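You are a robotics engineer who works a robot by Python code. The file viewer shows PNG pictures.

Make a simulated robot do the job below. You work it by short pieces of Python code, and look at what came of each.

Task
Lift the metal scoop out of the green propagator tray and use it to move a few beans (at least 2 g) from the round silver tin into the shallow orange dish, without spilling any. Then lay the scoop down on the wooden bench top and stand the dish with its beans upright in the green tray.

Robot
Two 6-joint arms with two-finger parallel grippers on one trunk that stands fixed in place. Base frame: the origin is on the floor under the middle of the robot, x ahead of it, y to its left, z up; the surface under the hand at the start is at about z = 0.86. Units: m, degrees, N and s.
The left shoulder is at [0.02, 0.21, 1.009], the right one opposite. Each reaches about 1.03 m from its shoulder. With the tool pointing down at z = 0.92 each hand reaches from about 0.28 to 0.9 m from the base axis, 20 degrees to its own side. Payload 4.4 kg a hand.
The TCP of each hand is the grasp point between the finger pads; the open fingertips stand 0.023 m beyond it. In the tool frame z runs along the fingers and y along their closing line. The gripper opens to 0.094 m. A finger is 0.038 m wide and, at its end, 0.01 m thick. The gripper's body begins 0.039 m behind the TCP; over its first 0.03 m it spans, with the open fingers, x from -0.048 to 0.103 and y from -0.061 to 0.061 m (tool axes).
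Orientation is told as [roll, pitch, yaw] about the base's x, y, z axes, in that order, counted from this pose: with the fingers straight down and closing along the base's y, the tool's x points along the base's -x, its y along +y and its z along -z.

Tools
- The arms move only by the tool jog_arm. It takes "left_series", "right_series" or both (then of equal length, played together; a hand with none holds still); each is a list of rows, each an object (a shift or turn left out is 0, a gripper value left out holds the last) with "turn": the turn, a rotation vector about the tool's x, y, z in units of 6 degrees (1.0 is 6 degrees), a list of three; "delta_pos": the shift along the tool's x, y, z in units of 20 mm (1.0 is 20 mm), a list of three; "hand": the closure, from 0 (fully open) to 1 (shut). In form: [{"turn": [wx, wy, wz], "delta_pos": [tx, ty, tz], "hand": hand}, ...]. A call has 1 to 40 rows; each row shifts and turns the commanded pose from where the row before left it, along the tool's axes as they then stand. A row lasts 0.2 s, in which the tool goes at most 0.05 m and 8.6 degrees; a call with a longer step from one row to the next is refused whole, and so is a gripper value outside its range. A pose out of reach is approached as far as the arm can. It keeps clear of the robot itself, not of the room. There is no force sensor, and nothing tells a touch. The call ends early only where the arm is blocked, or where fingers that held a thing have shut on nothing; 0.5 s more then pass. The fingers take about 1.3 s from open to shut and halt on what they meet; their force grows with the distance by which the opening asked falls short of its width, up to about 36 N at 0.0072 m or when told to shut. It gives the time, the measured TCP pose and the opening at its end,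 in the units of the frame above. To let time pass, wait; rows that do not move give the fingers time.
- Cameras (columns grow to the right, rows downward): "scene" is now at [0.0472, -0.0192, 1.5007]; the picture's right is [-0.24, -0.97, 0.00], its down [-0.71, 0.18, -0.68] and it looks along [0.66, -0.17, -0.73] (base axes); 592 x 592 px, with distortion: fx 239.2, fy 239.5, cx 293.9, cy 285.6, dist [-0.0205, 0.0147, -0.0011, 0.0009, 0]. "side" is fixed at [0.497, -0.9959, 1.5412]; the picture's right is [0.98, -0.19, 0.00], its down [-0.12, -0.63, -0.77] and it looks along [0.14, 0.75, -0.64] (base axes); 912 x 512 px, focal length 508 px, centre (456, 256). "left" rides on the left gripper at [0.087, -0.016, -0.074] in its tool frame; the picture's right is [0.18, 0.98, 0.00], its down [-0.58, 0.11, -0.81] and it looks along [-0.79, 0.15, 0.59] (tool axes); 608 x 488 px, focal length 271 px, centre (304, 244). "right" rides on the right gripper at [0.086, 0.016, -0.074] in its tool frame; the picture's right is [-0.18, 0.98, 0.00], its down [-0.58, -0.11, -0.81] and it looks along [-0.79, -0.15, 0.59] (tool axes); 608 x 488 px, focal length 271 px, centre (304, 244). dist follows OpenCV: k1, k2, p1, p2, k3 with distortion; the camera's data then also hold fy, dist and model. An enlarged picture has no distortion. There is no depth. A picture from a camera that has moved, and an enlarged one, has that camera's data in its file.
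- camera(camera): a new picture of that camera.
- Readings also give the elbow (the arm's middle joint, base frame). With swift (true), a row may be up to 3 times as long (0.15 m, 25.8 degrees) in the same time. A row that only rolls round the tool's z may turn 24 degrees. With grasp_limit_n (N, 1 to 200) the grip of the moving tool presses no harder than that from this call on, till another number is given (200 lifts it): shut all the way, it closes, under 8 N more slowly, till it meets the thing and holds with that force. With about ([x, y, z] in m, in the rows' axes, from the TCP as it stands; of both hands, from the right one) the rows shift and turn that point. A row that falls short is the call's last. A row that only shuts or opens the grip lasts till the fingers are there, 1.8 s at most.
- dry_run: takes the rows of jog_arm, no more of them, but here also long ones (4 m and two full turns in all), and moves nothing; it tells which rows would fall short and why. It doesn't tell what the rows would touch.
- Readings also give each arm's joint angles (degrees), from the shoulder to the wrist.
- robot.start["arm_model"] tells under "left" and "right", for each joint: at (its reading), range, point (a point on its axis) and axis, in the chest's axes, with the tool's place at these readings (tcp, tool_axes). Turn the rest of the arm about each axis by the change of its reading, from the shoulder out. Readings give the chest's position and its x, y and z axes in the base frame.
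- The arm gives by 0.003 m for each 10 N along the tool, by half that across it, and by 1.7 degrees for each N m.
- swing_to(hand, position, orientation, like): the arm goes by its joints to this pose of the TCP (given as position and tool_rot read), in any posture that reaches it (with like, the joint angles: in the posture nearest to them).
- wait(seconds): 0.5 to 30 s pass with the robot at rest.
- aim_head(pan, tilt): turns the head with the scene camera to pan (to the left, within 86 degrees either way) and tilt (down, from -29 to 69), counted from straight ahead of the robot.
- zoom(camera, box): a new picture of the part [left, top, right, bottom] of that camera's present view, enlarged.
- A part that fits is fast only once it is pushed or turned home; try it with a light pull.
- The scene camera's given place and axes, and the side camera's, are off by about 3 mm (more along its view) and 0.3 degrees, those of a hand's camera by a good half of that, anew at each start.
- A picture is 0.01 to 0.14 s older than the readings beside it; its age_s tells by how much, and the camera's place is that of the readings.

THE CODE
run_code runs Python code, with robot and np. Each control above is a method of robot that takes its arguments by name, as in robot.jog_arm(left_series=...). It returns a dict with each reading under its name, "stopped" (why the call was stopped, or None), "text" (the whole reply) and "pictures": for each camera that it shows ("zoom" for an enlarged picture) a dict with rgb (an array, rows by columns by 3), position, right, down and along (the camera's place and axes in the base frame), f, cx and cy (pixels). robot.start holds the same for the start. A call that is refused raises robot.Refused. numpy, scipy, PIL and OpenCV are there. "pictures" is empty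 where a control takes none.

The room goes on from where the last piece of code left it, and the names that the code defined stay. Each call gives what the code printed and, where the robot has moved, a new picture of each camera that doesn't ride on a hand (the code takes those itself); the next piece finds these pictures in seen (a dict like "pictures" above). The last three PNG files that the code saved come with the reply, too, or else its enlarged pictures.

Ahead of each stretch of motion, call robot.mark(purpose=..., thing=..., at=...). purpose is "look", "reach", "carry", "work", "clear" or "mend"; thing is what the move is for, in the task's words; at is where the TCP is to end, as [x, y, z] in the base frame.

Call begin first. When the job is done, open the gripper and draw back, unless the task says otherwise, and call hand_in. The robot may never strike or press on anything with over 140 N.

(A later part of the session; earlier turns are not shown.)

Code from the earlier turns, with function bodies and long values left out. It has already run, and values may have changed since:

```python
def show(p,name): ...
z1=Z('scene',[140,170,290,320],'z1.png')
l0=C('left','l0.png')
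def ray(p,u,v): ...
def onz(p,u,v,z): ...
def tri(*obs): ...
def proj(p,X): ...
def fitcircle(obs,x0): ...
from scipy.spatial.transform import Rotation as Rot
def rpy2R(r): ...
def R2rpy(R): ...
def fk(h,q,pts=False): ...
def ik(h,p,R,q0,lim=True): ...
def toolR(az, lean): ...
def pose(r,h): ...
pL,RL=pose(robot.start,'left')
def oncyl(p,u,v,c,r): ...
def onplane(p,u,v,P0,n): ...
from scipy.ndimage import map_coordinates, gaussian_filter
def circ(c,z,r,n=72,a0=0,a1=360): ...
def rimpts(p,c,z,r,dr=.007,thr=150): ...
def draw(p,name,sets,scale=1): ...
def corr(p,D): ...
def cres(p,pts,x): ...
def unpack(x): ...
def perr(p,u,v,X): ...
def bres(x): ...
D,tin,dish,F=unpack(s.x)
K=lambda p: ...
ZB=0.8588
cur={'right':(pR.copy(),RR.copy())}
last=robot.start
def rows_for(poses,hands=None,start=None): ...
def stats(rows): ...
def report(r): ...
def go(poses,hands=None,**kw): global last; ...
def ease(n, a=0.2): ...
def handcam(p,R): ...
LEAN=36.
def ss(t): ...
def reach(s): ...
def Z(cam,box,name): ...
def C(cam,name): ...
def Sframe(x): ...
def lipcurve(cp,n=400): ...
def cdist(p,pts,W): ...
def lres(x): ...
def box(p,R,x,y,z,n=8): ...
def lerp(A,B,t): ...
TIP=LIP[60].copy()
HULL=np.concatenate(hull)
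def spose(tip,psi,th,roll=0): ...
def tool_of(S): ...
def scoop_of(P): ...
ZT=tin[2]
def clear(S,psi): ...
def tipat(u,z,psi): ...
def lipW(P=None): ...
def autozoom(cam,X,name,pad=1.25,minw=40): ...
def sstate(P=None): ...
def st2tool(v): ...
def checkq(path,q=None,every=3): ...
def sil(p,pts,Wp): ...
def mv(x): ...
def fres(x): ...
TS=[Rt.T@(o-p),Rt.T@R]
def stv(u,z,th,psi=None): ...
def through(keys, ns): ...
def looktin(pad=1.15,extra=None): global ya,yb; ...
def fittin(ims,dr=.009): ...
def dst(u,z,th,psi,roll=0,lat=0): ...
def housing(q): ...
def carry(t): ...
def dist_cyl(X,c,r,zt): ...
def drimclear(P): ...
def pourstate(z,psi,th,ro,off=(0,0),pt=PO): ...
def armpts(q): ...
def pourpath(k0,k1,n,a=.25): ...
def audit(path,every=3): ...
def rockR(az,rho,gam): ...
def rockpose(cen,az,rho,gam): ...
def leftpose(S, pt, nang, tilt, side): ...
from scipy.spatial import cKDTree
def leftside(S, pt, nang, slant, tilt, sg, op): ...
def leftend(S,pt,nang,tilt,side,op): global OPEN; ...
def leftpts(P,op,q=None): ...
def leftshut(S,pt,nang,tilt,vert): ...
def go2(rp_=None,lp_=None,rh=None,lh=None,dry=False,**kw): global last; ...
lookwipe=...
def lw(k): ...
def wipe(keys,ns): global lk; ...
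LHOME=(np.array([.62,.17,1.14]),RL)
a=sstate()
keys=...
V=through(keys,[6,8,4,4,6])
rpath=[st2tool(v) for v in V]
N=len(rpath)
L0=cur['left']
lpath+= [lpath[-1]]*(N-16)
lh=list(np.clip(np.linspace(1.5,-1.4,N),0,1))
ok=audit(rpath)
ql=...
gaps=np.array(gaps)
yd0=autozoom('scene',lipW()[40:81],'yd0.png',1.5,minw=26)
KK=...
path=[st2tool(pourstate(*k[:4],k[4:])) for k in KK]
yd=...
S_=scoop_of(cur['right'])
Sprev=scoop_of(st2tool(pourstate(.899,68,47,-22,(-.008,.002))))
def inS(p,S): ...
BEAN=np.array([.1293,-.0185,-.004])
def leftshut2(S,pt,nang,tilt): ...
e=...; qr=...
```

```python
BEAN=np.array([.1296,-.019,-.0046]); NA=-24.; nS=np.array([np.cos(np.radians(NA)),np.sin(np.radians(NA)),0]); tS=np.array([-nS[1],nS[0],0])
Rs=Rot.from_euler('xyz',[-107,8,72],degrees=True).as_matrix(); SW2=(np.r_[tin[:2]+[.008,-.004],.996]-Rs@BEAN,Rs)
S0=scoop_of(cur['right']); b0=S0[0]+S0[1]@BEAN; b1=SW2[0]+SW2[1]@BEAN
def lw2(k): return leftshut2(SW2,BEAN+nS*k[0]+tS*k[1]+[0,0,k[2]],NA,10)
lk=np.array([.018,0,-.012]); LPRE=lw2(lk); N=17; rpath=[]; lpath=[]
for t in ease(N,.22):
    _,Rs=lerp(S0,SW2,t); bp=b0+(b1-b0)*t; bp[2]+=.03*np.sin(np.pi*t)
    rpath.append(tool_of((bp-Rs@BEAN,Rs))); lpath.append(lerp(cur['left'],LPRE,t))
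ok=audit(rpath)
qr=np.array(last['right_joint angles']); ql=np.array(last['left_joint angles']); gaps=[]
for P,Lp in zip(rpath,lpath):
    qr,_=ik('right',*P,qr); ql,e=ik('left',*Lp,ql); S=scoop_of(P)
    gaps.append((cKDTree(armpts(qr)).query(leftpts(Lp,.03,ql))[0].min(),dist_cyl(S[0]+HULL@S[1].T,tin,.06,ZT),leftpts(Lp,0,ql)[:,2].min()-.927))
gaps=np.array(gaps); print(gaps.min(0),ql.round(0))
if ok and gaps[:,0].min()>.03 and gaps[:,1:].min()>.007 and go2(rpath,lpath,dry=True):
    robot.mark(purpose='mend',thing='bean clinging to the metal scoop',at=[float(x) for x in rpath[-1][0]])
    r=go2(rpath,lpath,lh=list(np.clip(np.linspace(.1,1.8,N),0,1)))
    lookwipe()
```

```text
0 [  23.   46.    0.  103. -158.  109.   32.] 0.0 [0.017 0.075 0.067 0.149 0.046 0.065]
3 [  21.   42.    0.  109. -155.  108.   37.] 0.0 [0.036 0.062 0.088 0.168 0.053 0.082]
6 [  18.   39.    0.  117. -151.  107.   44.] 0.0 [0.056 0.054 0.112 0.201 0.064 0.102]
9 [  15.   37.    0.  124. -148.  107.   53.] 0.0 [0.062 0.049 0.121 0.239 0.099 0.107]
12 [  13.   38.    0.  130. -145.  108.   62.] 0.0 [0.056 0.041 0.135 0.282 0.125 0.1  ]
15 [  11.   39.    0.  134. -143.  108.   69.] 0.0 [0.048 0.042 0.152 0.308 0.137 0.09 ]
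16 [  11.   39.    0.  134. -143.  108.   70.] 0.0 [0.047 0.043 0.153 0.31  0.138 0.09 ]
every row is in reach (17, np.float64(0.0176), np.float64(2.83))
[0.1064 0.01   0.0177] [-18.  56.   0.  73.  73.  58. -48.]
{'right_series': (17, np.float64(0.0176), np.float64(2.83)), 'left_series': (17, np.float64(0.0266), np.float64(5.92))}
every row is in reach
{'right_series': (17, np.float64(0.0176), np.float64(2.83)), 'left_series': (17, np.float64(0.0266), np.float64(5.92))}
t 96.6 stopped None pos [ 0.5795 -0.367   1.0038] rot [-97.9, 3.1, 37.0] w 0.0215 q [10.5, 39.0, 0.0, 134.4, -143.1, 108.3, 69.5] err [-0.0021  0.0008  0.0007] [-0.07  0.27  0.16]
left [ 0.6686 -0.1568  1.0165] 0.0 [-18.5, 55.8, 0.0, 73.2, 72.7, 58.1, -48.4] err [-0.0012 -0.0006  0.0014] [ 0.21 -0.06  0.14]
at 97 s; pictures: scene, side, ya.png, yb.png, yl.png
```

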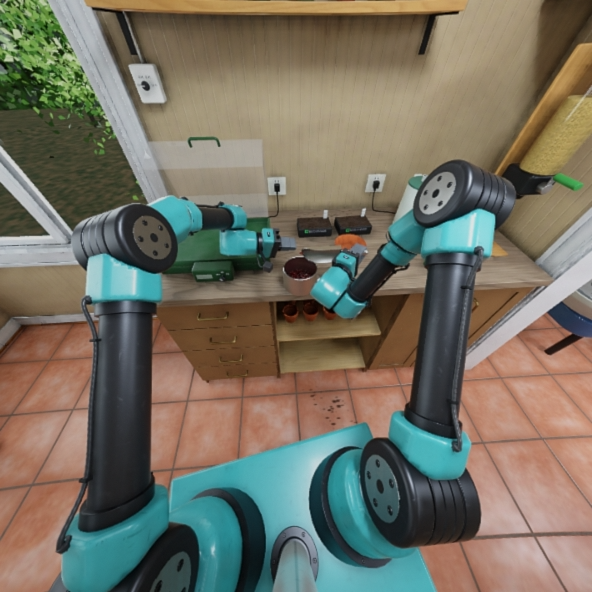

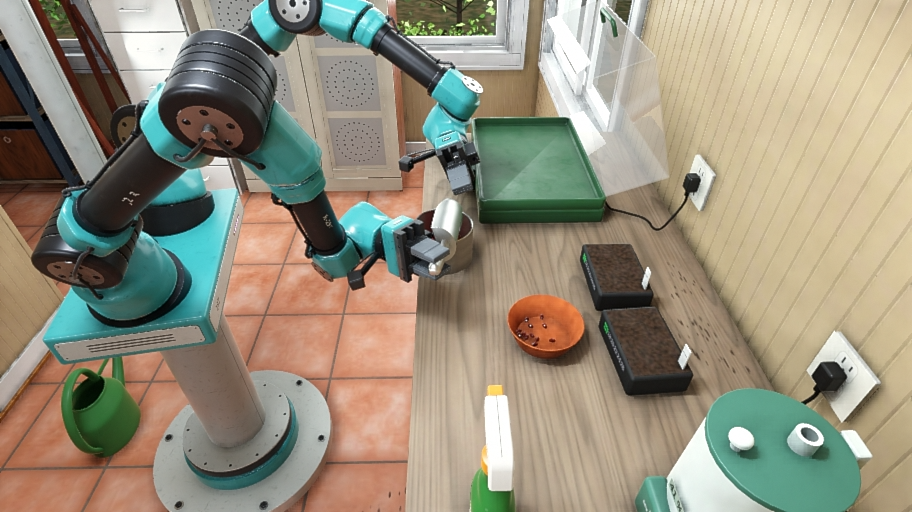

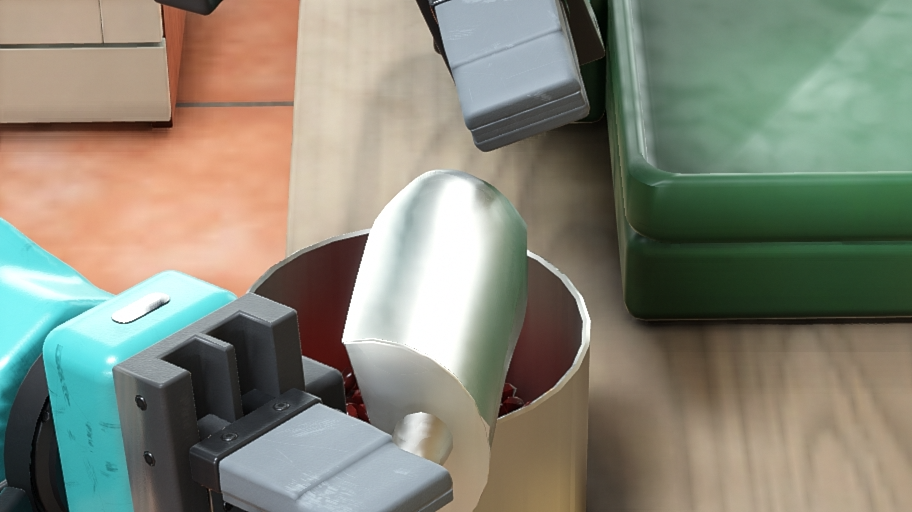

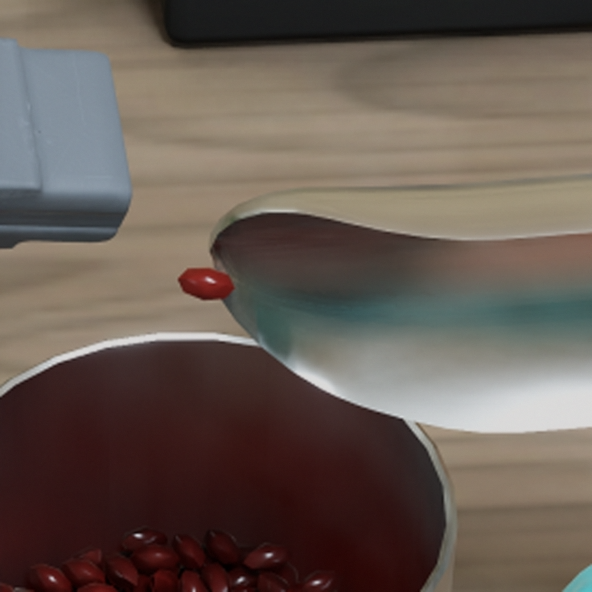

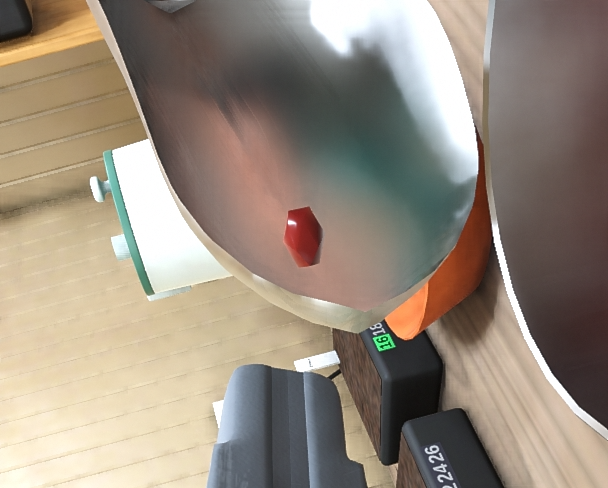

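```python
S_=SW2; Bm=np.stack([nS,tS,[0,0,1]])
Xb,e=tri((K(yb),206,283),(K(yl),303,237)); db=Bm@(S_[1].T@(Xb-S_[0])-BEAN); print('bean',db,e,Xb[:2]-tin[:2])
Xf,e=tri((K(yb),127,214),(K(yl),286,368),(K(ya),476,142)); df=Bm@(S_[1].T@(Xf-S_[0])-BEAN); print('finger',df,e)
offs=db-(df-lk-[.0007,0,-.0007]); print(offs)
lw=lw2
if np.abs(offs).max()<.005:
    r=wipe([offs+[0,0,-.011],offs+[-.0005,0,.0],offs+[-.001,0,.014]],[4,4,5])
```

```text
bean [ 0.0001 -0.0002 -0.0002] [0.0008180537884391383, 0.0008180537884389999] [ 0.0081 -0.004 ]
finger [ 0.0173  0.0003 -0.0139] [0.00028373297693257165, 0.0011041687610607214, 0.0012353866041241203]
[ 0.0014 -0.0005  0.001 ]
{'left_series': (13, np.float64(0.0057), np.float64(0.0))}
t 99.4 stopped None pos [ 0.5796 -0.3672  1.0039] rot [-97.9, 3.1, 37.0] w 0.0215 q [10.5, 39.0, 0.0, 134.4, -143.1, 108.3, 69.5] err [-0.002   0.0006  0.0008] [-0.07  0.27  0.16]
left [ 0.6415 -0.1654  1.0035] 0.0 [-19.3, 54.9, 0.0, 78.7, 76.0, 56.2, -53.4] err [0.     0.0006 0.0003] [ 0.21 -0.05  0.24]
at 99 s; pictures: scene, side, ya.png, yb.png, yl.png
```

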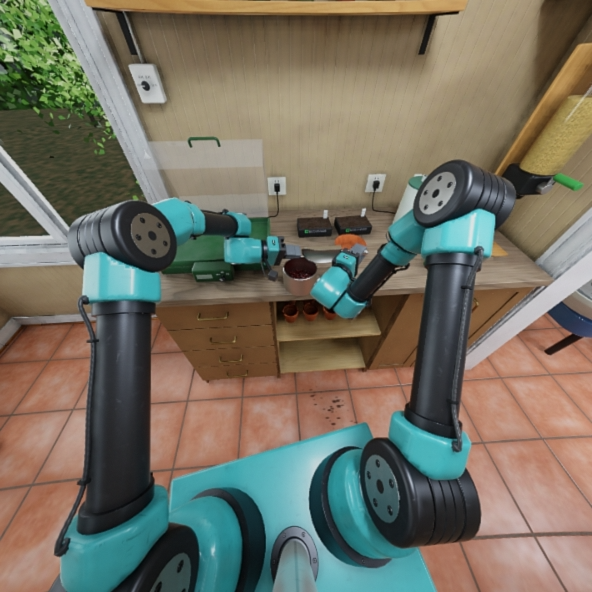

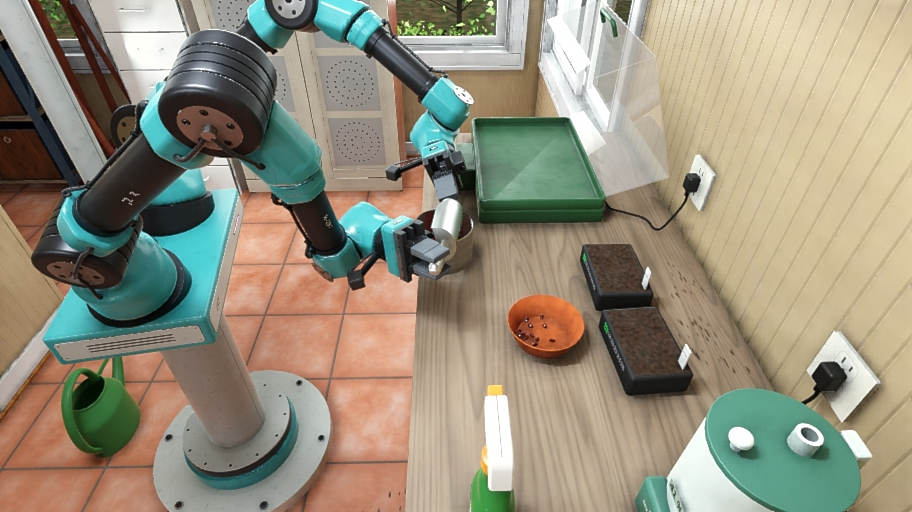

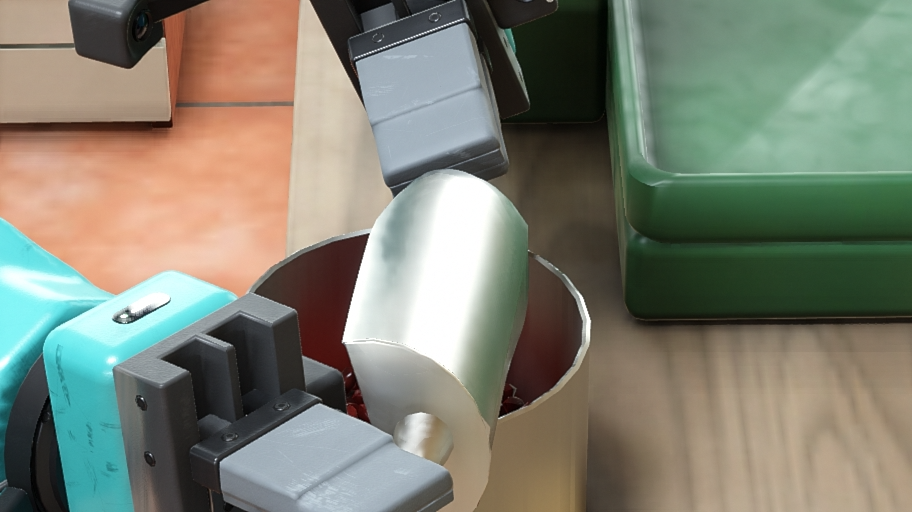

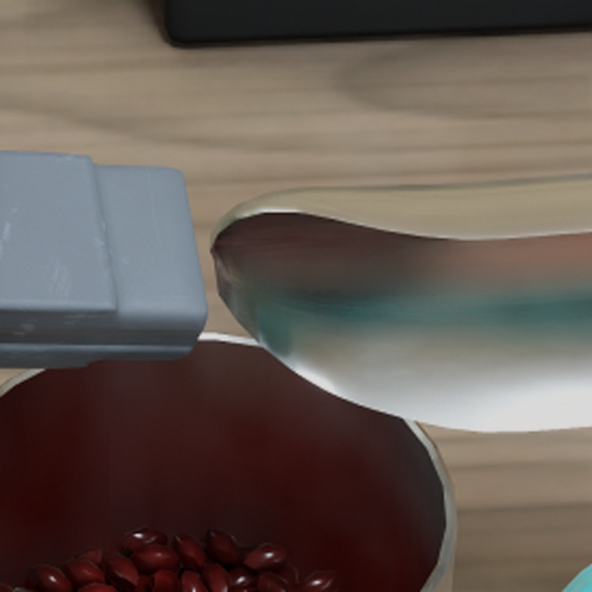

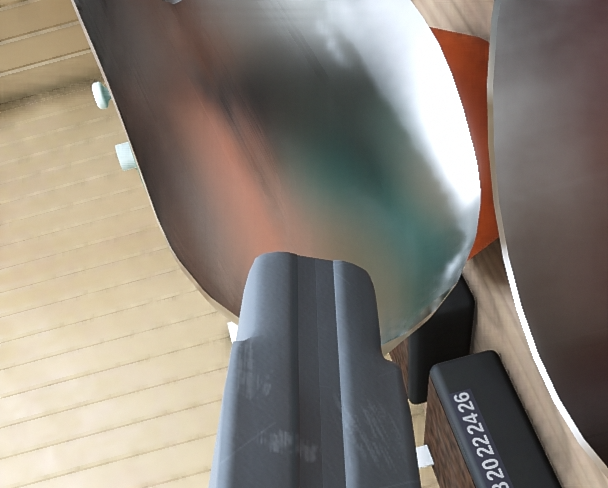

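```python
RLAY=toolR(-100.7,LEAN); tipT=TS[0]+TS[1]@TIP
PLAY=np.array([.626,-.278,0])-RLAY@tipT; PLAY[2]=.8932
S=scoop_of((PLAY,RLAY)); X=S[0]+HULL@S[1].T; print(PLAY,'lowest',X[:,2].min(),sstate((PLAY,RLAY)))
N=19; rpath=[]; lpath=[]; A=cur['right']; L0=cur['left']; PUP=PLAY+[0,0,.012]
for i,t in enumerate(ease(N,.2)):
    _,R=lerp(A,(PLAY,RLAY),ss(t/.85)*.5+min(1,t/.85)*.5)
    c1=A[0]+[0,-.05,.02]; c2=PUP+[0,-.005,.13]
    rpath.append(((1-t)**3*A[0]+3*t*(1-t)**2*c1+3*t*t*(1-t)*c2+t**3*PUP,R))
for t in ease(16,.2):
    _,R=lerp(L0,LHOME,t); lpath.append(((1-t)**2*L0[0]+2*t*(1-t)*(L0[0]+[0,.17,.05])+t*t*LHOME[0],R))
lpath+=[lpath[-1]]*(N-16); lh=list(np.clip(np.linspace(1.4,-.6,N),0,1))
ok=audit(rpath)
qr=np.array(last['right_joint angles']); ql=np.array(last['left_joint angles']); gaps=[]
for P,Lp in zip(rpath,lpath):
    qr,_=ik('right',*P,qr); ql,e=ik('left',*Lp,ql); S=scoop_of(P)
    gaps.append((cKDTree(armpts(qr)).query(leftpts(Lp,.0,ql))[0].min(),dist_cyl(S[0]+HULL@S[1].T,tin,.06,ZT)))
gaps=np.array(gaps); print(gaps.min(0),gaps[:,1].round(3))
if ok and gaps[:,0].min()>.03 and gaps[:,1].min()>.008 and go2(rpath,lpath,dry=True):
    robot.mark(purpose='carry',thing='metal scoop to the wooden bench top',at=[float(x) for x in PLAY])
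    r=go2(rpath,lpath,lh=lh)
    X=np.r_[lipW(),[cur['right'][0]]]
    yc=autozoom('side',X,'yc.png',1.4); yd=autozoom('scene',X,'yd.png',1.3)
    draw(yc,'yc.png',[proj(K(yc),lipW()[::3])]); draw(yd,'yd.png',[proj(K(yd),lipW()[::3])])
```

```text
[ 0.5903 -0.4599  0.8932] lowest 0.859516233836533 [  0.626   -0.278    0.8664  80.3595   0.6437 -12.0748]
0 [  11.   39.    0.  134. -143.  108.   69.] 0.0 [0.049 0.044 0.153 0.309 0.138 0.09 ]
3 [  11.   34.    0.  135. -142.   96.   61.] 0.0 [0.078 0.069 0.157 0.294 0.134 0.095]
6 [  11.   27.    0.  132. -130.   72.   39.] 0.0 [0.118 0.114 0.168 0.257 0.129 0.1  ]
9 [   8.   25.    0.  125. -102.   58.    4.] 0.0 [0.133 0.139 0.158 0.211 0.12  0.101]
12 [  7.  29.   0. 114. -76.  60. -28.] 0.0 [0.13  0.129 0.119 0.169 0.101 0.086]
15 [  9.  35.   0. 110. -70.  62. -36.] 0.0 [0.085 0.09  0.07  0.153 0.075 0.041]
18 [ 10.  37.   0. 111. -72.  60. -33.] 0.0 [0.057 0.074 0.054 0.153 0.068 0.013]
every row is in reach (19, np.float64(0.0184), np.float64(9.15))
[0.0841 0.0103] [0.01  0.011 0.013 0.015 0.018 0.02  0.023 0.027 0.03  0.031 0.031 0.03  0.028 0.028 0.03  0.031 0.031 0.031 0.031]
{'right_series': (19, np.float64(0.0184), np.float64(9.15)), 'left_series': (19, np.float64(0.0291), np.float64(6.14))}
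every row is in reach
{'right_series': (19, np.float64(0.0184), np.float64(9.15)), 'left_series': (19, np.float64(0.0291), np.float64(6.14))}
Traceback (most recent call last):
  File "code54", line 21, in <module>
    r=go2(rpath,lpath,lh=lh)
  File "code43", line 11, in go2
    r=robot.jog_arm(**a,**kw); last=r
Refused: row 7 steps farther than a row can; nothing moved
at 99 s; pictures: scene, side
```

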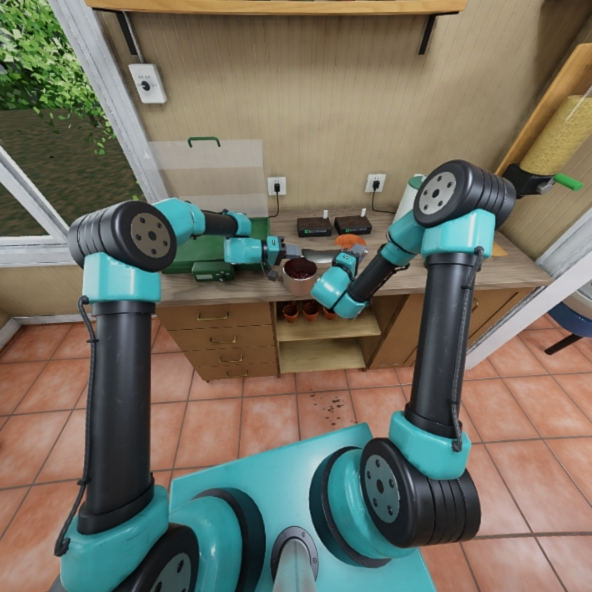

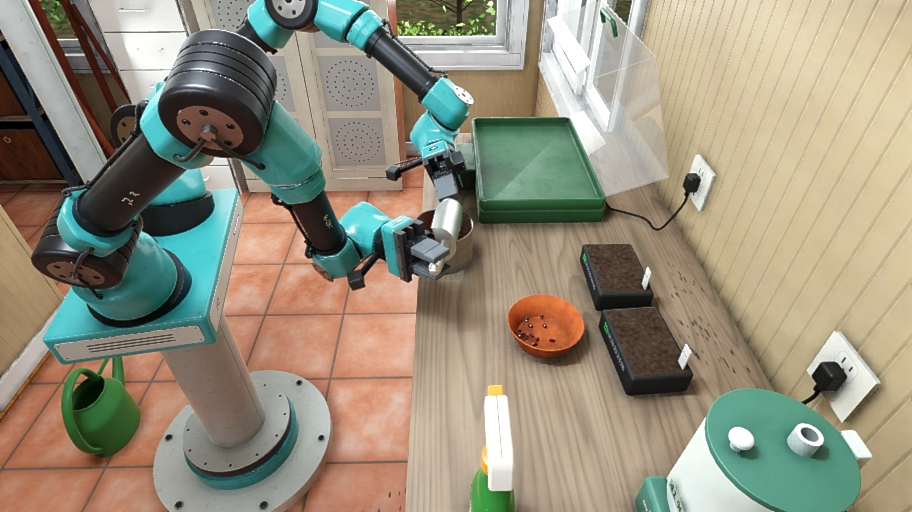

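```python
N=22; rpath=[]
for i,t in enumerate(ease(N,.2)):
    _,R=lerp(A,(PLAY,RLAY),ss(t/.85)*.5+min(1,t/.85)*.5)
    rpath.append(((1-t)**3*A[0]+3*t*(1-t)**2*c1+3*t*t*(1-t)*c2+t**3*PUP,R))
lpath=lpath[:16]+[lpath[-1]]*(N-16); lh=list(np.clip(np.linspace(1.4,-.9,N),0,1))
if audit(rpath,7):
    robot.mark(purpose='carry',thing='metal scoop to the wooden bench top',at=[float(x) for x in PLAY])
    r=go2(rpath,lpath,lh=lh)
    X=np.r_[lipW(),[cur['right'][0]]]
    yc=autozoom('side',X,'yc.png',1.4); yd=autozoom('scene',X,'yd.png',1.3)
    draw(yc,'yc.png',[proj(K(yc),lipW()[::3])]); draw(yd,'yd.png',[proj(K(yd),lipW()[::3])])
    r6=C('right','r6.png')
```

```text
0 [  11.   39.    0.  134. -143.  108.   69.] 0.0 [0.048 0.043 0.153 0.309 0.138 0.09 ]
7 [  11.   27.    0.  132. -130.   73.   40.] 0.0 [0.117 0.113 0.168 0.259 0.129 0.1  ]
14 [  7.  29.   0. 115. -76.  60. -28.] 0.0 [0.13  0.129 0.119 0.169 0.101 0.086]
21 [ 10.  37.   0. 111. -72.  60. -33.] 0.0 [0.057 0.074 0.054 0.153 0.068 0.013]
every row is in reach (22, np.float64(0.0162), np.float64(7.89))
{'right_series': (22, np.float64(0.0162), np.float64(7.89)), 'left_series': (22, np.float64(0.0291), np.float64(6.14))}
t 104.2 stopped None pos [ 0.5893 -0.4607  0.9075] rot [-0.3, 36.3, 79.0] w 0.0215 q [9.9, 37.0, 0.0, 111.4, -72.4, 60.3, -32.3] err [-0.001  -0.0008  0.0023] [-0.34 -0.18 -0.12]
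left [0.6182 0.1677 1.1401] 0.0939 [-19.8, 27.8, 0.0, 90.5, -20.0, 69.6, 16.1] err [-0.0018 -0.0023  0.0001] [-0.16 -0.27 -0.  ]
at 104 s; pictures: scene, side, yc.png, yd.png, r6.png
```

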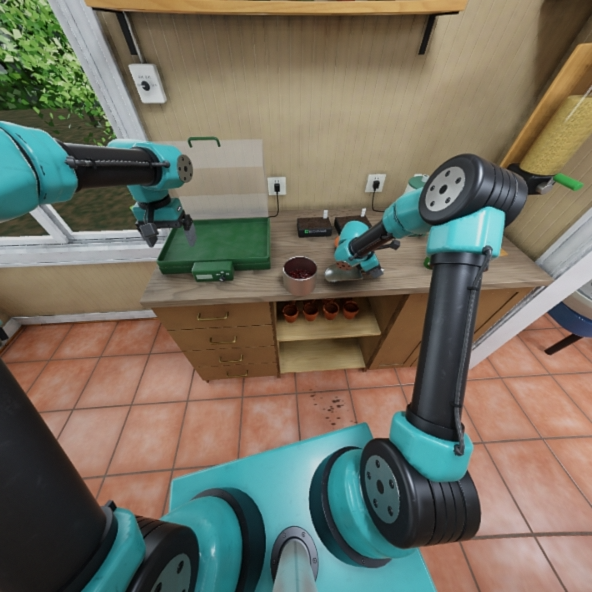

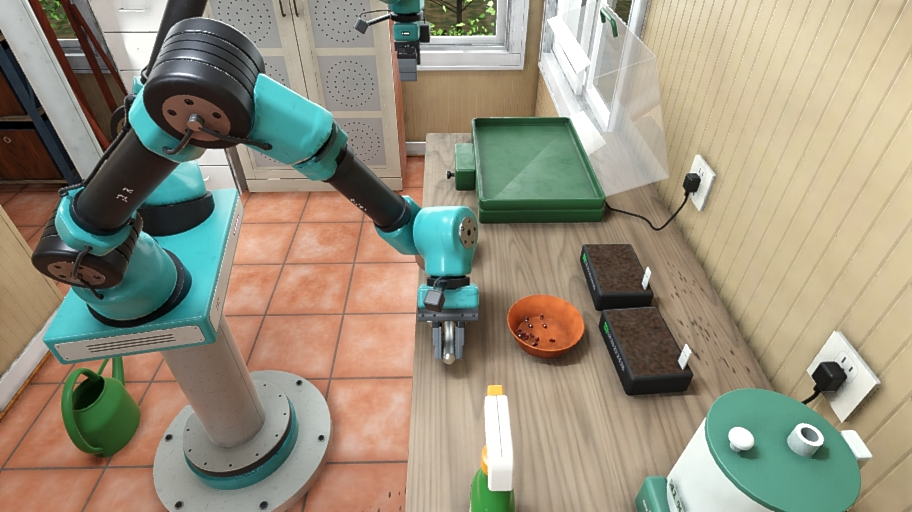

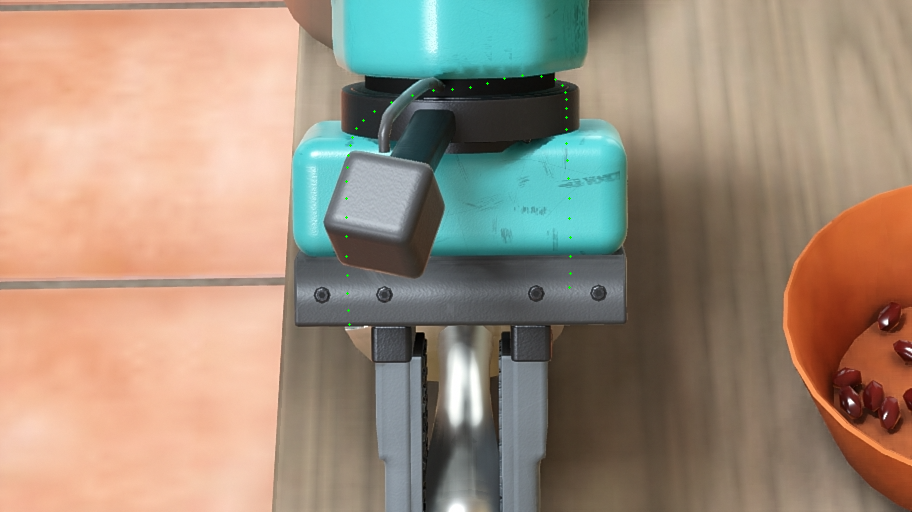

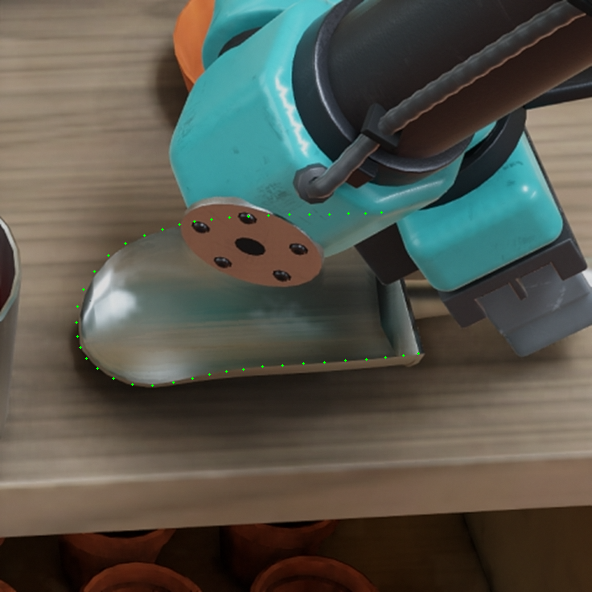

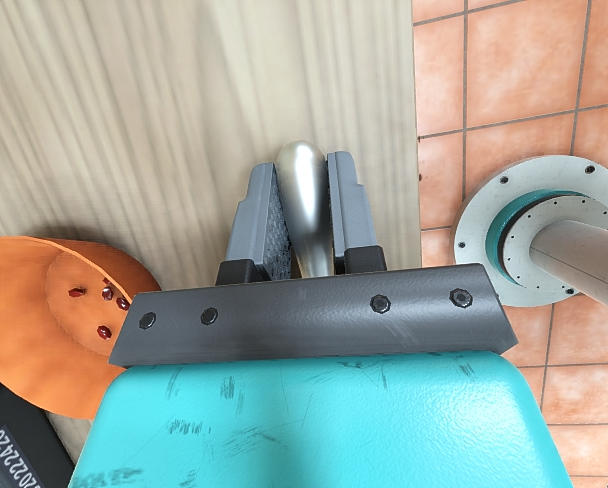

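```python
PLAY[2]=.8920
A=cur['right']; path=[lerp(A,(PLAY,RLAY),t) for t in ease(4,.4)]
robot.mark(purpose='carry',thing='metal scoop to the wooden bench top',at=[float(x) for x in PLAY])
r=go(path+[path[-1]]*2,hands=[None]*5+[.55])
def dishgrasp(c,zrim,az,tilt=23.6,depth=.024):
    a,t=np.radians([az,tilt]); rad=np.array([np.cos(a),np.sin(a),0]); up=np.array([0,0,1.])
    z=-(rad*np.sin(t)+up*np.cos(t)); y=rad*np.cos(t)-up*np.sin(t); R=np.stack([np.cross(y,z),y,z],1)
    return np.array([c[0],c[1],zrim])+rad*.0638+z*(depth-.023)-y*.0015,R
DG=dishgrasp(dish,.8988,185); DG=(DG[0]+[.0008,0,-.001],DG[1]); DPRE=DG[0]-DG[1][:,2]*.045; print(DG)
A=cur['right']; c1=A[0]-A[1][:,2]*.04+[0,0,.06]; c2=DPRE-DG[1][:,2]*.05; path=[]
for t in ease(12,.25):
    _,R=lerp(A,DG,ss((t-.15)/.85)); path.append(((1-t)**3*A[0]+3*t*(1-t)**2*c1+3*t*t*(1-t)*c2+t**3*DPRE,R))
SL=scoop_of(A); hnd=np.concatenate([np.array([-s_,0,-.011+s_*.07])+.0115*np.array([[0,np.cos(u),np.sin(u)] for u in np.linspace(0,6.28,12)]) for s_ in np.linspace(0,.088,12)])
SCO=SL[0]+np.r_[HULL,hnd]@SL[1].T; TSco=cKDTree(SCO)
def grip_pts(P,op): return np.r_[box(*P,(-.019,.019),(op/2,op/2+.012),(-.04,.023),10),box(*P,(-.019,.019),(-op/2-.012,-op/2),(-.04,.023),10),box(*P,(-.026,.026),(-.05,.05),(-.095,-.039),10),box(*P,(-.048,-.02),(-.018,.018),(-.085,-.048),4)]
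g1=[round(TSco.query(grip_pts(P,.042))[0].min(),3) for P in path+[DG]]; g2=[round(dist_cyl(grip_pts(P,.042),dish,.066,.9),3) for P in path]; print(g1,g2)
if min(g1)>.005 and min(g2)>.006:
    robot.mark(purpose='reach',thing='shallow orange dish',at=[float(x) for x in DG[0]])
    r=go(path,hands=[None]*7+[.58,.62,.66,.68,.68])
    r7=C('right','r7.png'); draw(r7,'r7.png',[proj(K(r7),circ(dish,.8988,.0646))],2)
    yc=autozoom('side',np.r_[SCO,circ(dish,.9,.065),[DPRE]],'yc.png',1.3)
```

```text
(6, np.float64(0.005), np.float64(0.0))
t 106.0 stopped None pos [ 0.5906 -0.4591  0.8934] rot [0.3, 36.1, 79.4] w 0.0424 q [10.4, 38.3, 0.0, 111.3, -73.0, 59.9, -31.6] err [0.0003 0.0008 0.0014] [-0.05  0.26 -0.08]
(array([ 0.7009, -0.4439,  0.8975]), array([[ 0.0872, -0.9129,  0.3988],
       [-0.9962, -0.0799,  0.0349],
       [ 0.    , -0.4003, -0.9164]]))
[np.float64(0.009), np.float64(0.01), np.float64(0.012), np.float64(0.024), np.float64(0.034), np.float64(0.04), np.float64(0.043), np.float64(0.037), np.float64(0.033), np.float64(0.032), np.float64(0.032), np.float64(0.032), np.float64(0.019)] [np.float64(0.051), np.float64(0.055), np.float64(0.064), np.float64(0.06), np.float64(0.055), np.float64(0.052), np.float64(0.051), np.float64(0.048), np.float64(0.043), np.float64(0.034), np.float64(0.027), np.float64(0.025)]
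(12, np.float64(0.0208), np.float64(9.34))
Traceback (most recent call last):
  File "code56", line 20, in <module>
    r=go(path,hands=[None]*7+[.58,.62,.66,.68,.68])
  File "code9", line 25, in go
    r=robot.jog_arm(right_series=rows,**kw); last=r; cur['right']=(poses[-1][0].copy(),poses[-1][1].copy()); report(r); return r
Refused: row 7 steps farther than a row can; nothing moved
at 106 s; pictures: scene, side
```

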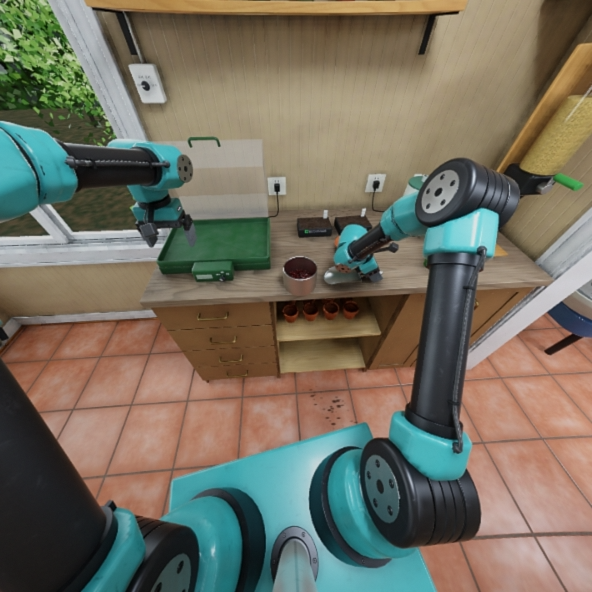

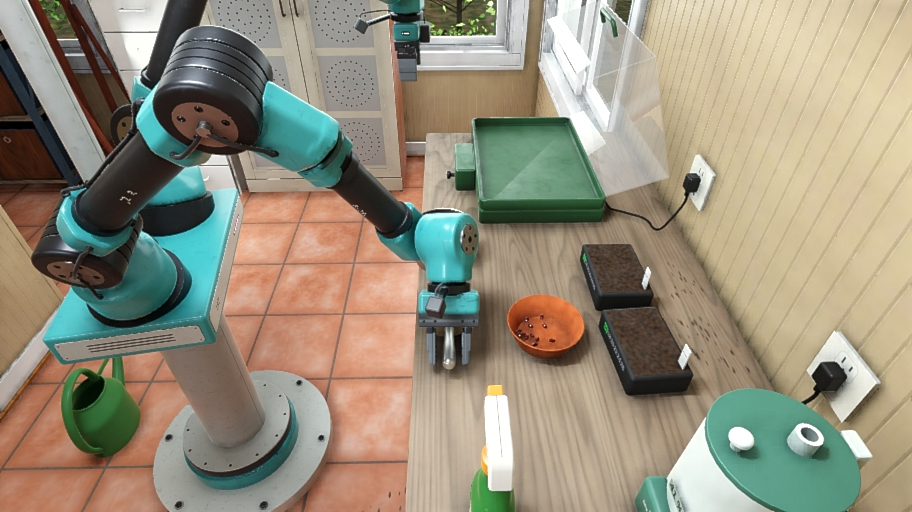

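```python
path=[]
for t in ease(14,.22):
    _,R=lerp(A,DG,ss((t-.15)/.85)); path.append(((1-t)**3*A[0]+3*t*(1-t)**2*c1+3*t*t*(1-t)*c2+t**3*DPRE,R))
robot.mark(purpose='reach',thing='shallow orange dish',at=[float(x) for x in DG[0]])
r=go(path,hands=[None]*9+[.58,.62,.66,.68,.68])
r7=C('right','r7.png'); draw(r7,'r7.png',[proj(K(r7),circ(dish,.8988,.0646))],2)
yc=autozoom('side',np.r_[SCO,circ(dish,.9,.065),[DPRE]],'yc.png',1.3)
draw(yc,'yc.png',[proj(K(yc),circ(dish,.8988,.0646,36))])
# tray floor height by texture matching
def ortho(p,z):
    gx,gy=np.meshgrid(np.linspace(.80,.96,100),np.linspace(.06,.20,90)); U=proj(p,np.stack([gx.ravel(),gy.ravel(),np.full(gx.size,z)],1))-.5
    g=np.asarray(p['rgb']).astype(float)[:,:,:].sum(2); im=map_coordinates(g,[U[:,1],U[:,0]],order=1,mode='nearest').reshape(gx.shape); im=np.log(im); im=gaussian_filter(im,1.2)-gaussian_filter(im,5); im=np.clip(im,-.02,.02); return (im-im.mean())/im.std()
t1=Z('side',[470,110,610,210],'/tmp/t1.jpg'); t2=Z('left',[170,120,420,290],'/tmp/t2.jpg')
for nm,a_,b_ in [('side-left',t1,t2),('side-scene',t1,z1),('side-l0',t1,l0)]:
    zs=np.arange(.885,.92,.001); cc=[(ortho(K(a_),z)*ortho(K(b_),z)).mean() for z in zs]; print(nm,zs[np.argmax(cc)],max(cc))
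```

```text
(14, np.float64(0.0182), np.float64(7.69))
t 109.1 stopped None pos [ 0.682  -0.4464  0.9422] rot [-23.7, 0.1, 94.9] w 0.0316 q [12.6, 33.9, 0.0, 98.3, -29.0, 23.0, -87.4] err [-0.001  -0.0009  0.0035] [-0.09 -0.11 -0.1 ]
side-left 0.892 0.13175504361004714
side-scene 0.892 0.1079912118687555
side-l0 0.892 0.11876489012561742
at 109 s; pictures: scene, side, r7.png, yc.png
```

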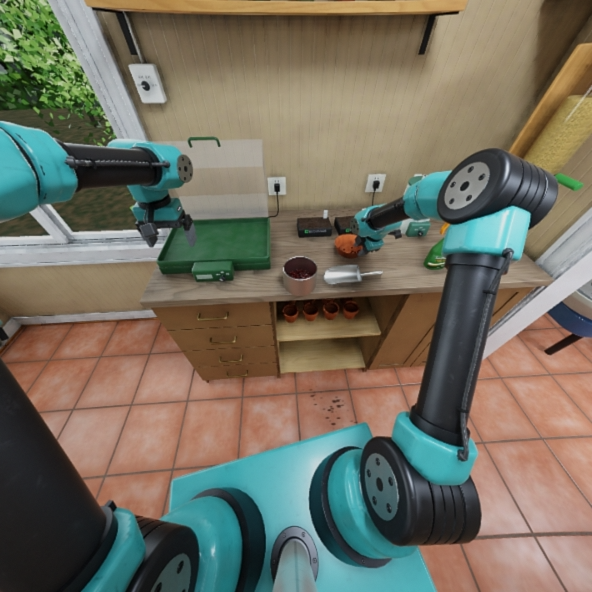

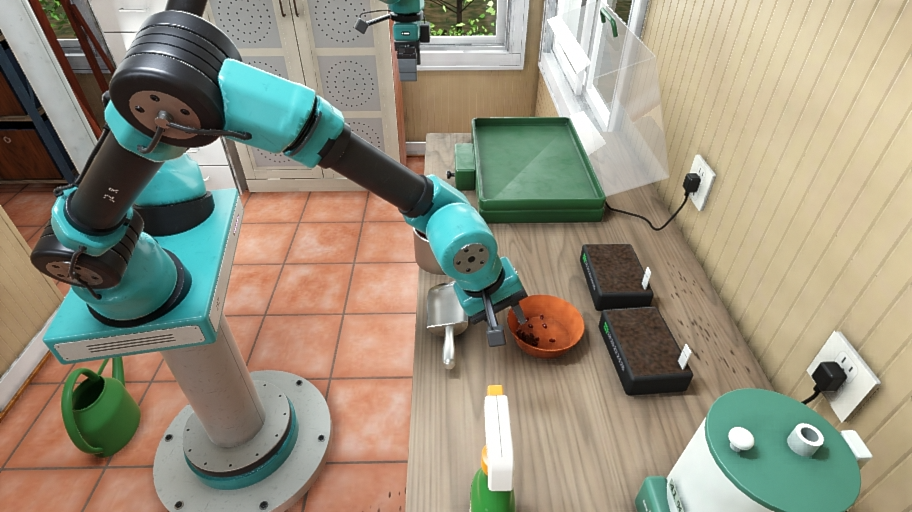

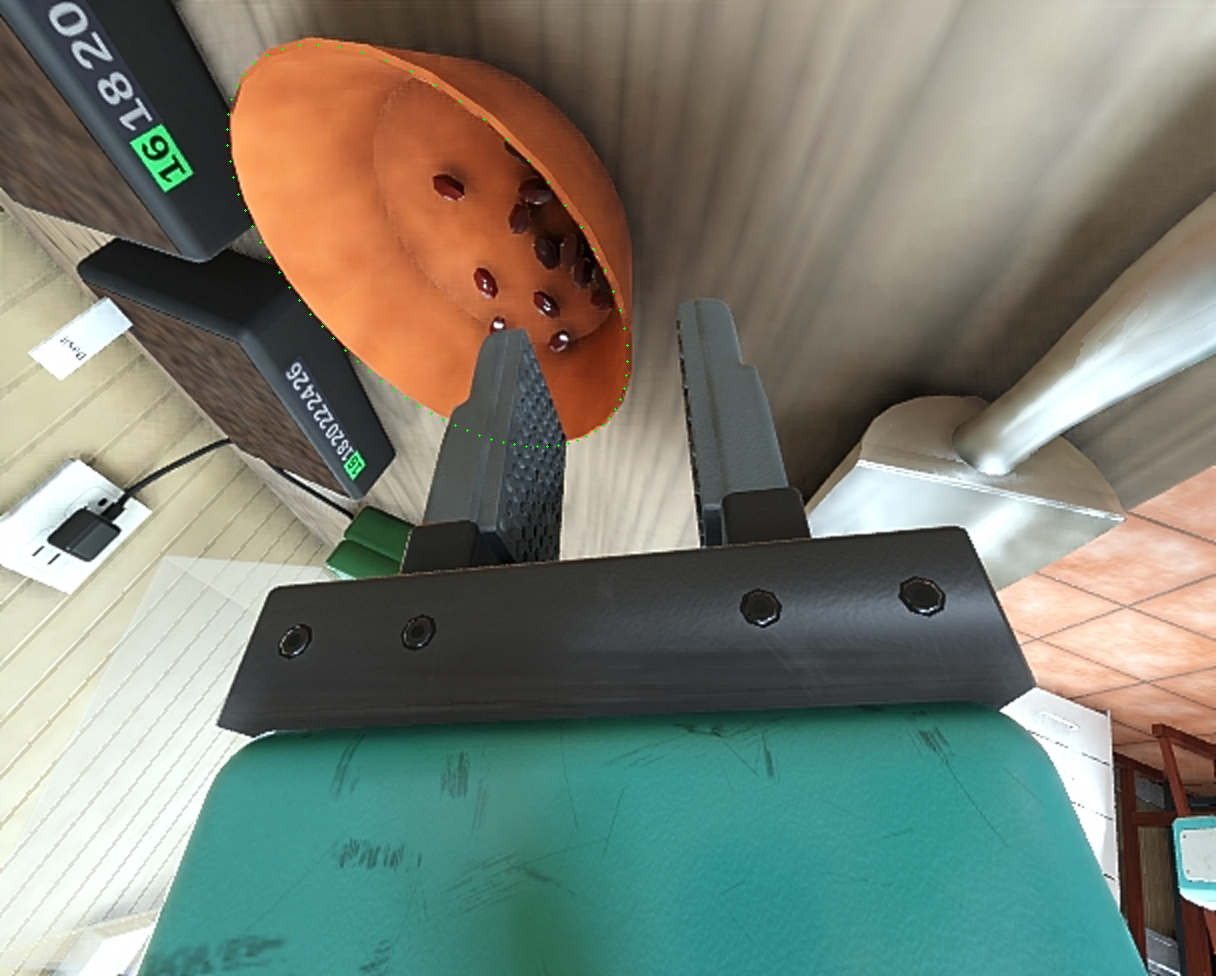

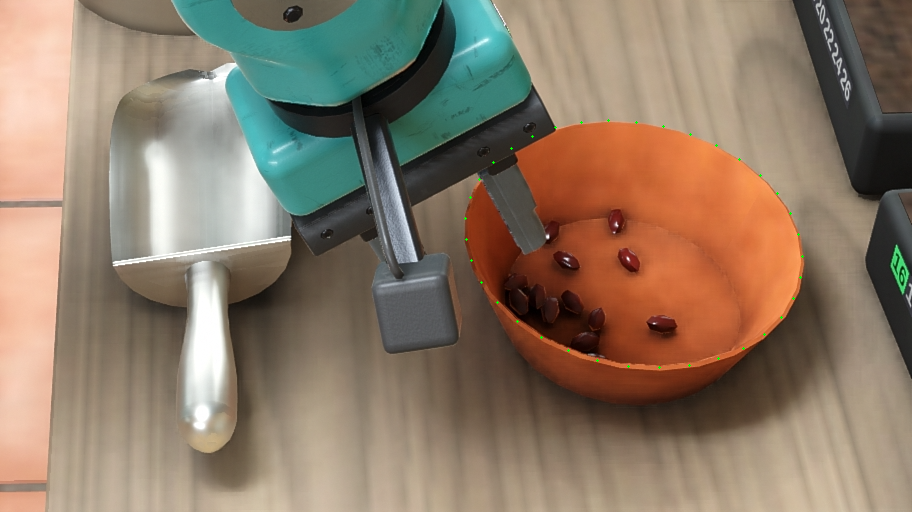

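```python
ys=autozoom('scene',SCO,'ys.png',1.15); ys2=yc
A=cur['right']; path=[lerp(A,DG,t) for t in ease(6,.35)]
r=go(path+[DG]*2,hands=[None]*7+[1.0],grasp_limit_n=22)
r8=C('right','r8.png')
yc=autozoom('side',np.r_[circ(dish,.9,.065),[DPRE]],'yc.png',1.4); draw(yc,'yc.png',[proj(K(yc),circ(dish,.8988,.0646,36))])
```

```text
(8, np.float64(0.0115), np.float64(0.0))
t 112.4 stopped None pos [ 0.7001 -0.4441  0.8973] rot [-23.3, 0.2, 94.9] w 0.0059 q [13.5, 38.9, 0.0, 96.3, -32.0, 20.5, -84.8] err [-0.0008 -0.0002 -0.0002] [-0.23  0.28 -0.1 ]
at 112 s; pictures: scene, side, ys.png, r8.png, yc.png
```

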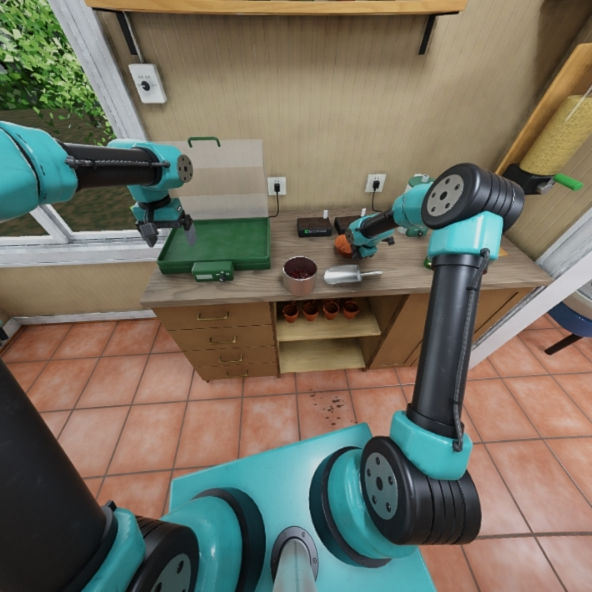

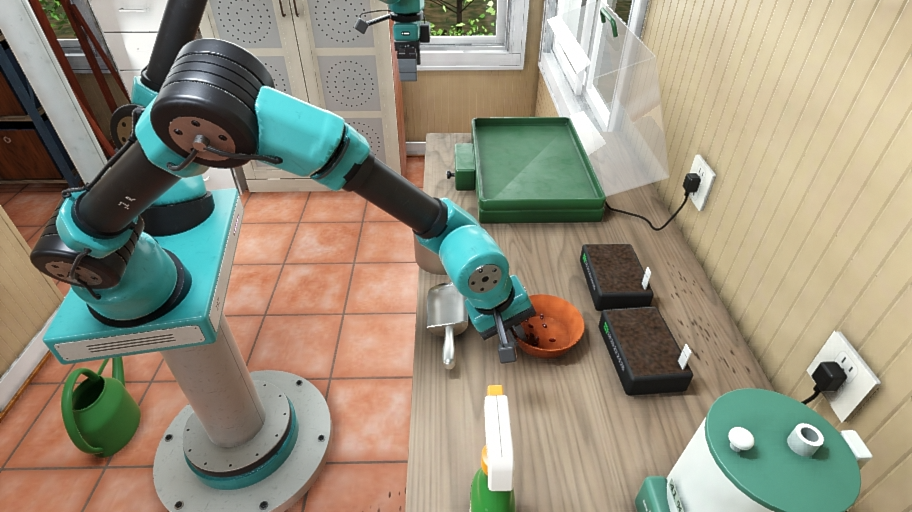

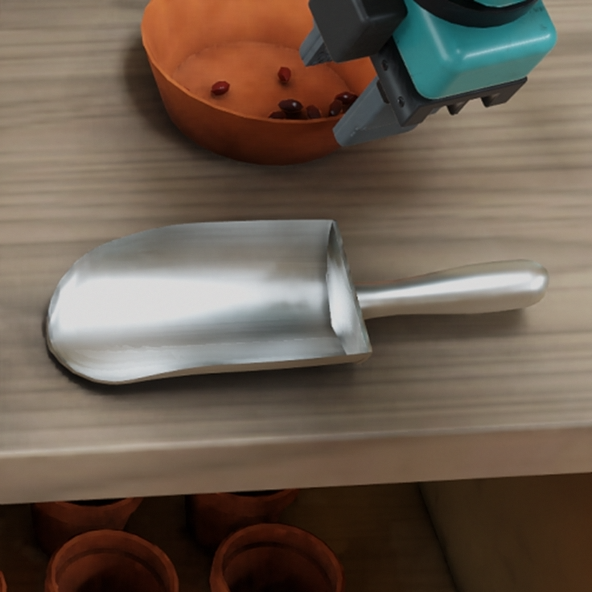

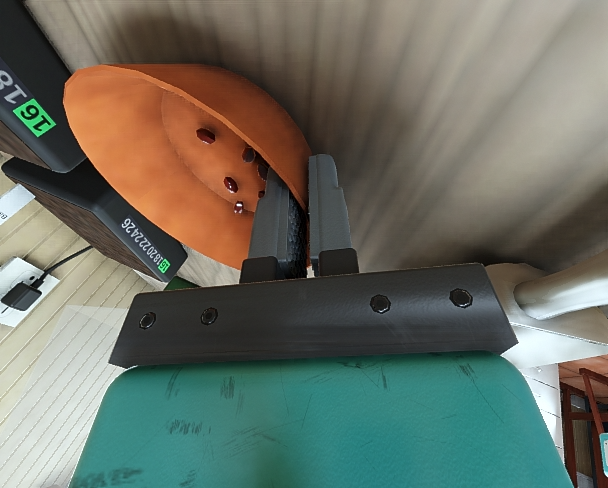

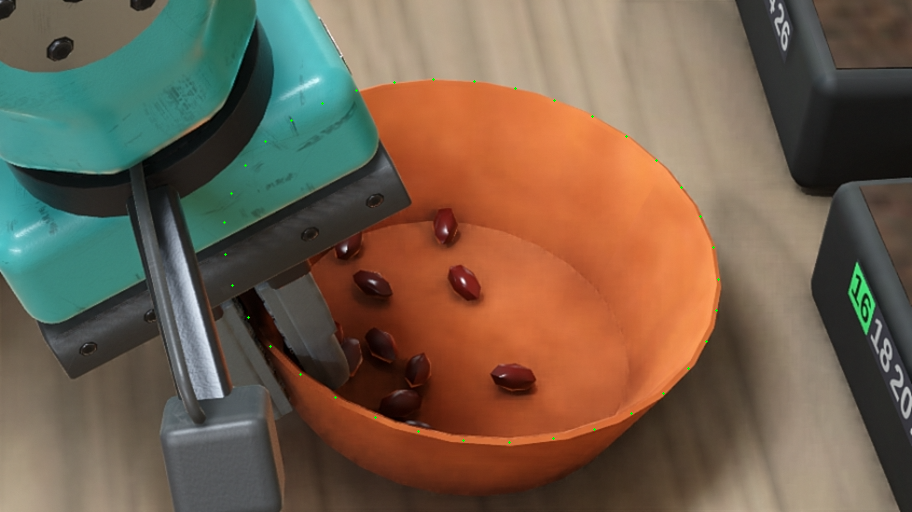

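```python
ca=tri((K(ys2),112,263),(K(ys),372,352)); cb=tri((K(ys2),291,237),(K(ys),334,220)); print(ca,cb,'tray floor',ZB+.936-(ca[0][2]+cb[0][2])/2)
ZTR=.9025
DT=np.array([.872,0.0]); PD=DG[0]+np.r_[DT-dish[:2],ZTR-ZB]
robot.mark(purpose='carry',thing='shallow orange dish to the green tray',at=[float(x) for x in PD])
P1=DG[0]+[0.002,.015,.05]
path=[(DG[0]+np.array([.002*t*t,.015*t**3,.05*t]),DG[1]) for t in ease(6,.35)]
r=go(path)
r9=C('right','r9.png'); dc=np.r_[dish[:2],.8988]+cur['right'][0]-DG[0]
yc=autozoom('side',circ(dc,dc[2]-.01,.065),'yc.png',1.6); draw(yc,'yc.png',[proj(K(yc),circ(dc,dc[2],.0646,36))])
```

```text
(array([ 0.5636, -0.4008,  0.8852]), [0.00030416487500795704, 0.0003041648750079915]) (array([ 0.6325, -0.412 ,  0.8977]), [0.00034389043377279754, 0.00034389043377284687]) tray floor 0.9033095042468657
(6, np.float64(0.0136), np.float64(0.0))
t 113.9 stopped None pos [ 0.7024 -0.4298  0.9484] rot [-23.2, 0.2, 94.9] w 0.0059 q [10.6, 35.4, 0.0, 95.2, -29.0, 25.5, -85.9] err [-0.0005 -0.0009  0.0009] [-0.23  0.38 -0.1 ]
at 114 s; pictures: scene, side, r9.png, yc.png
```

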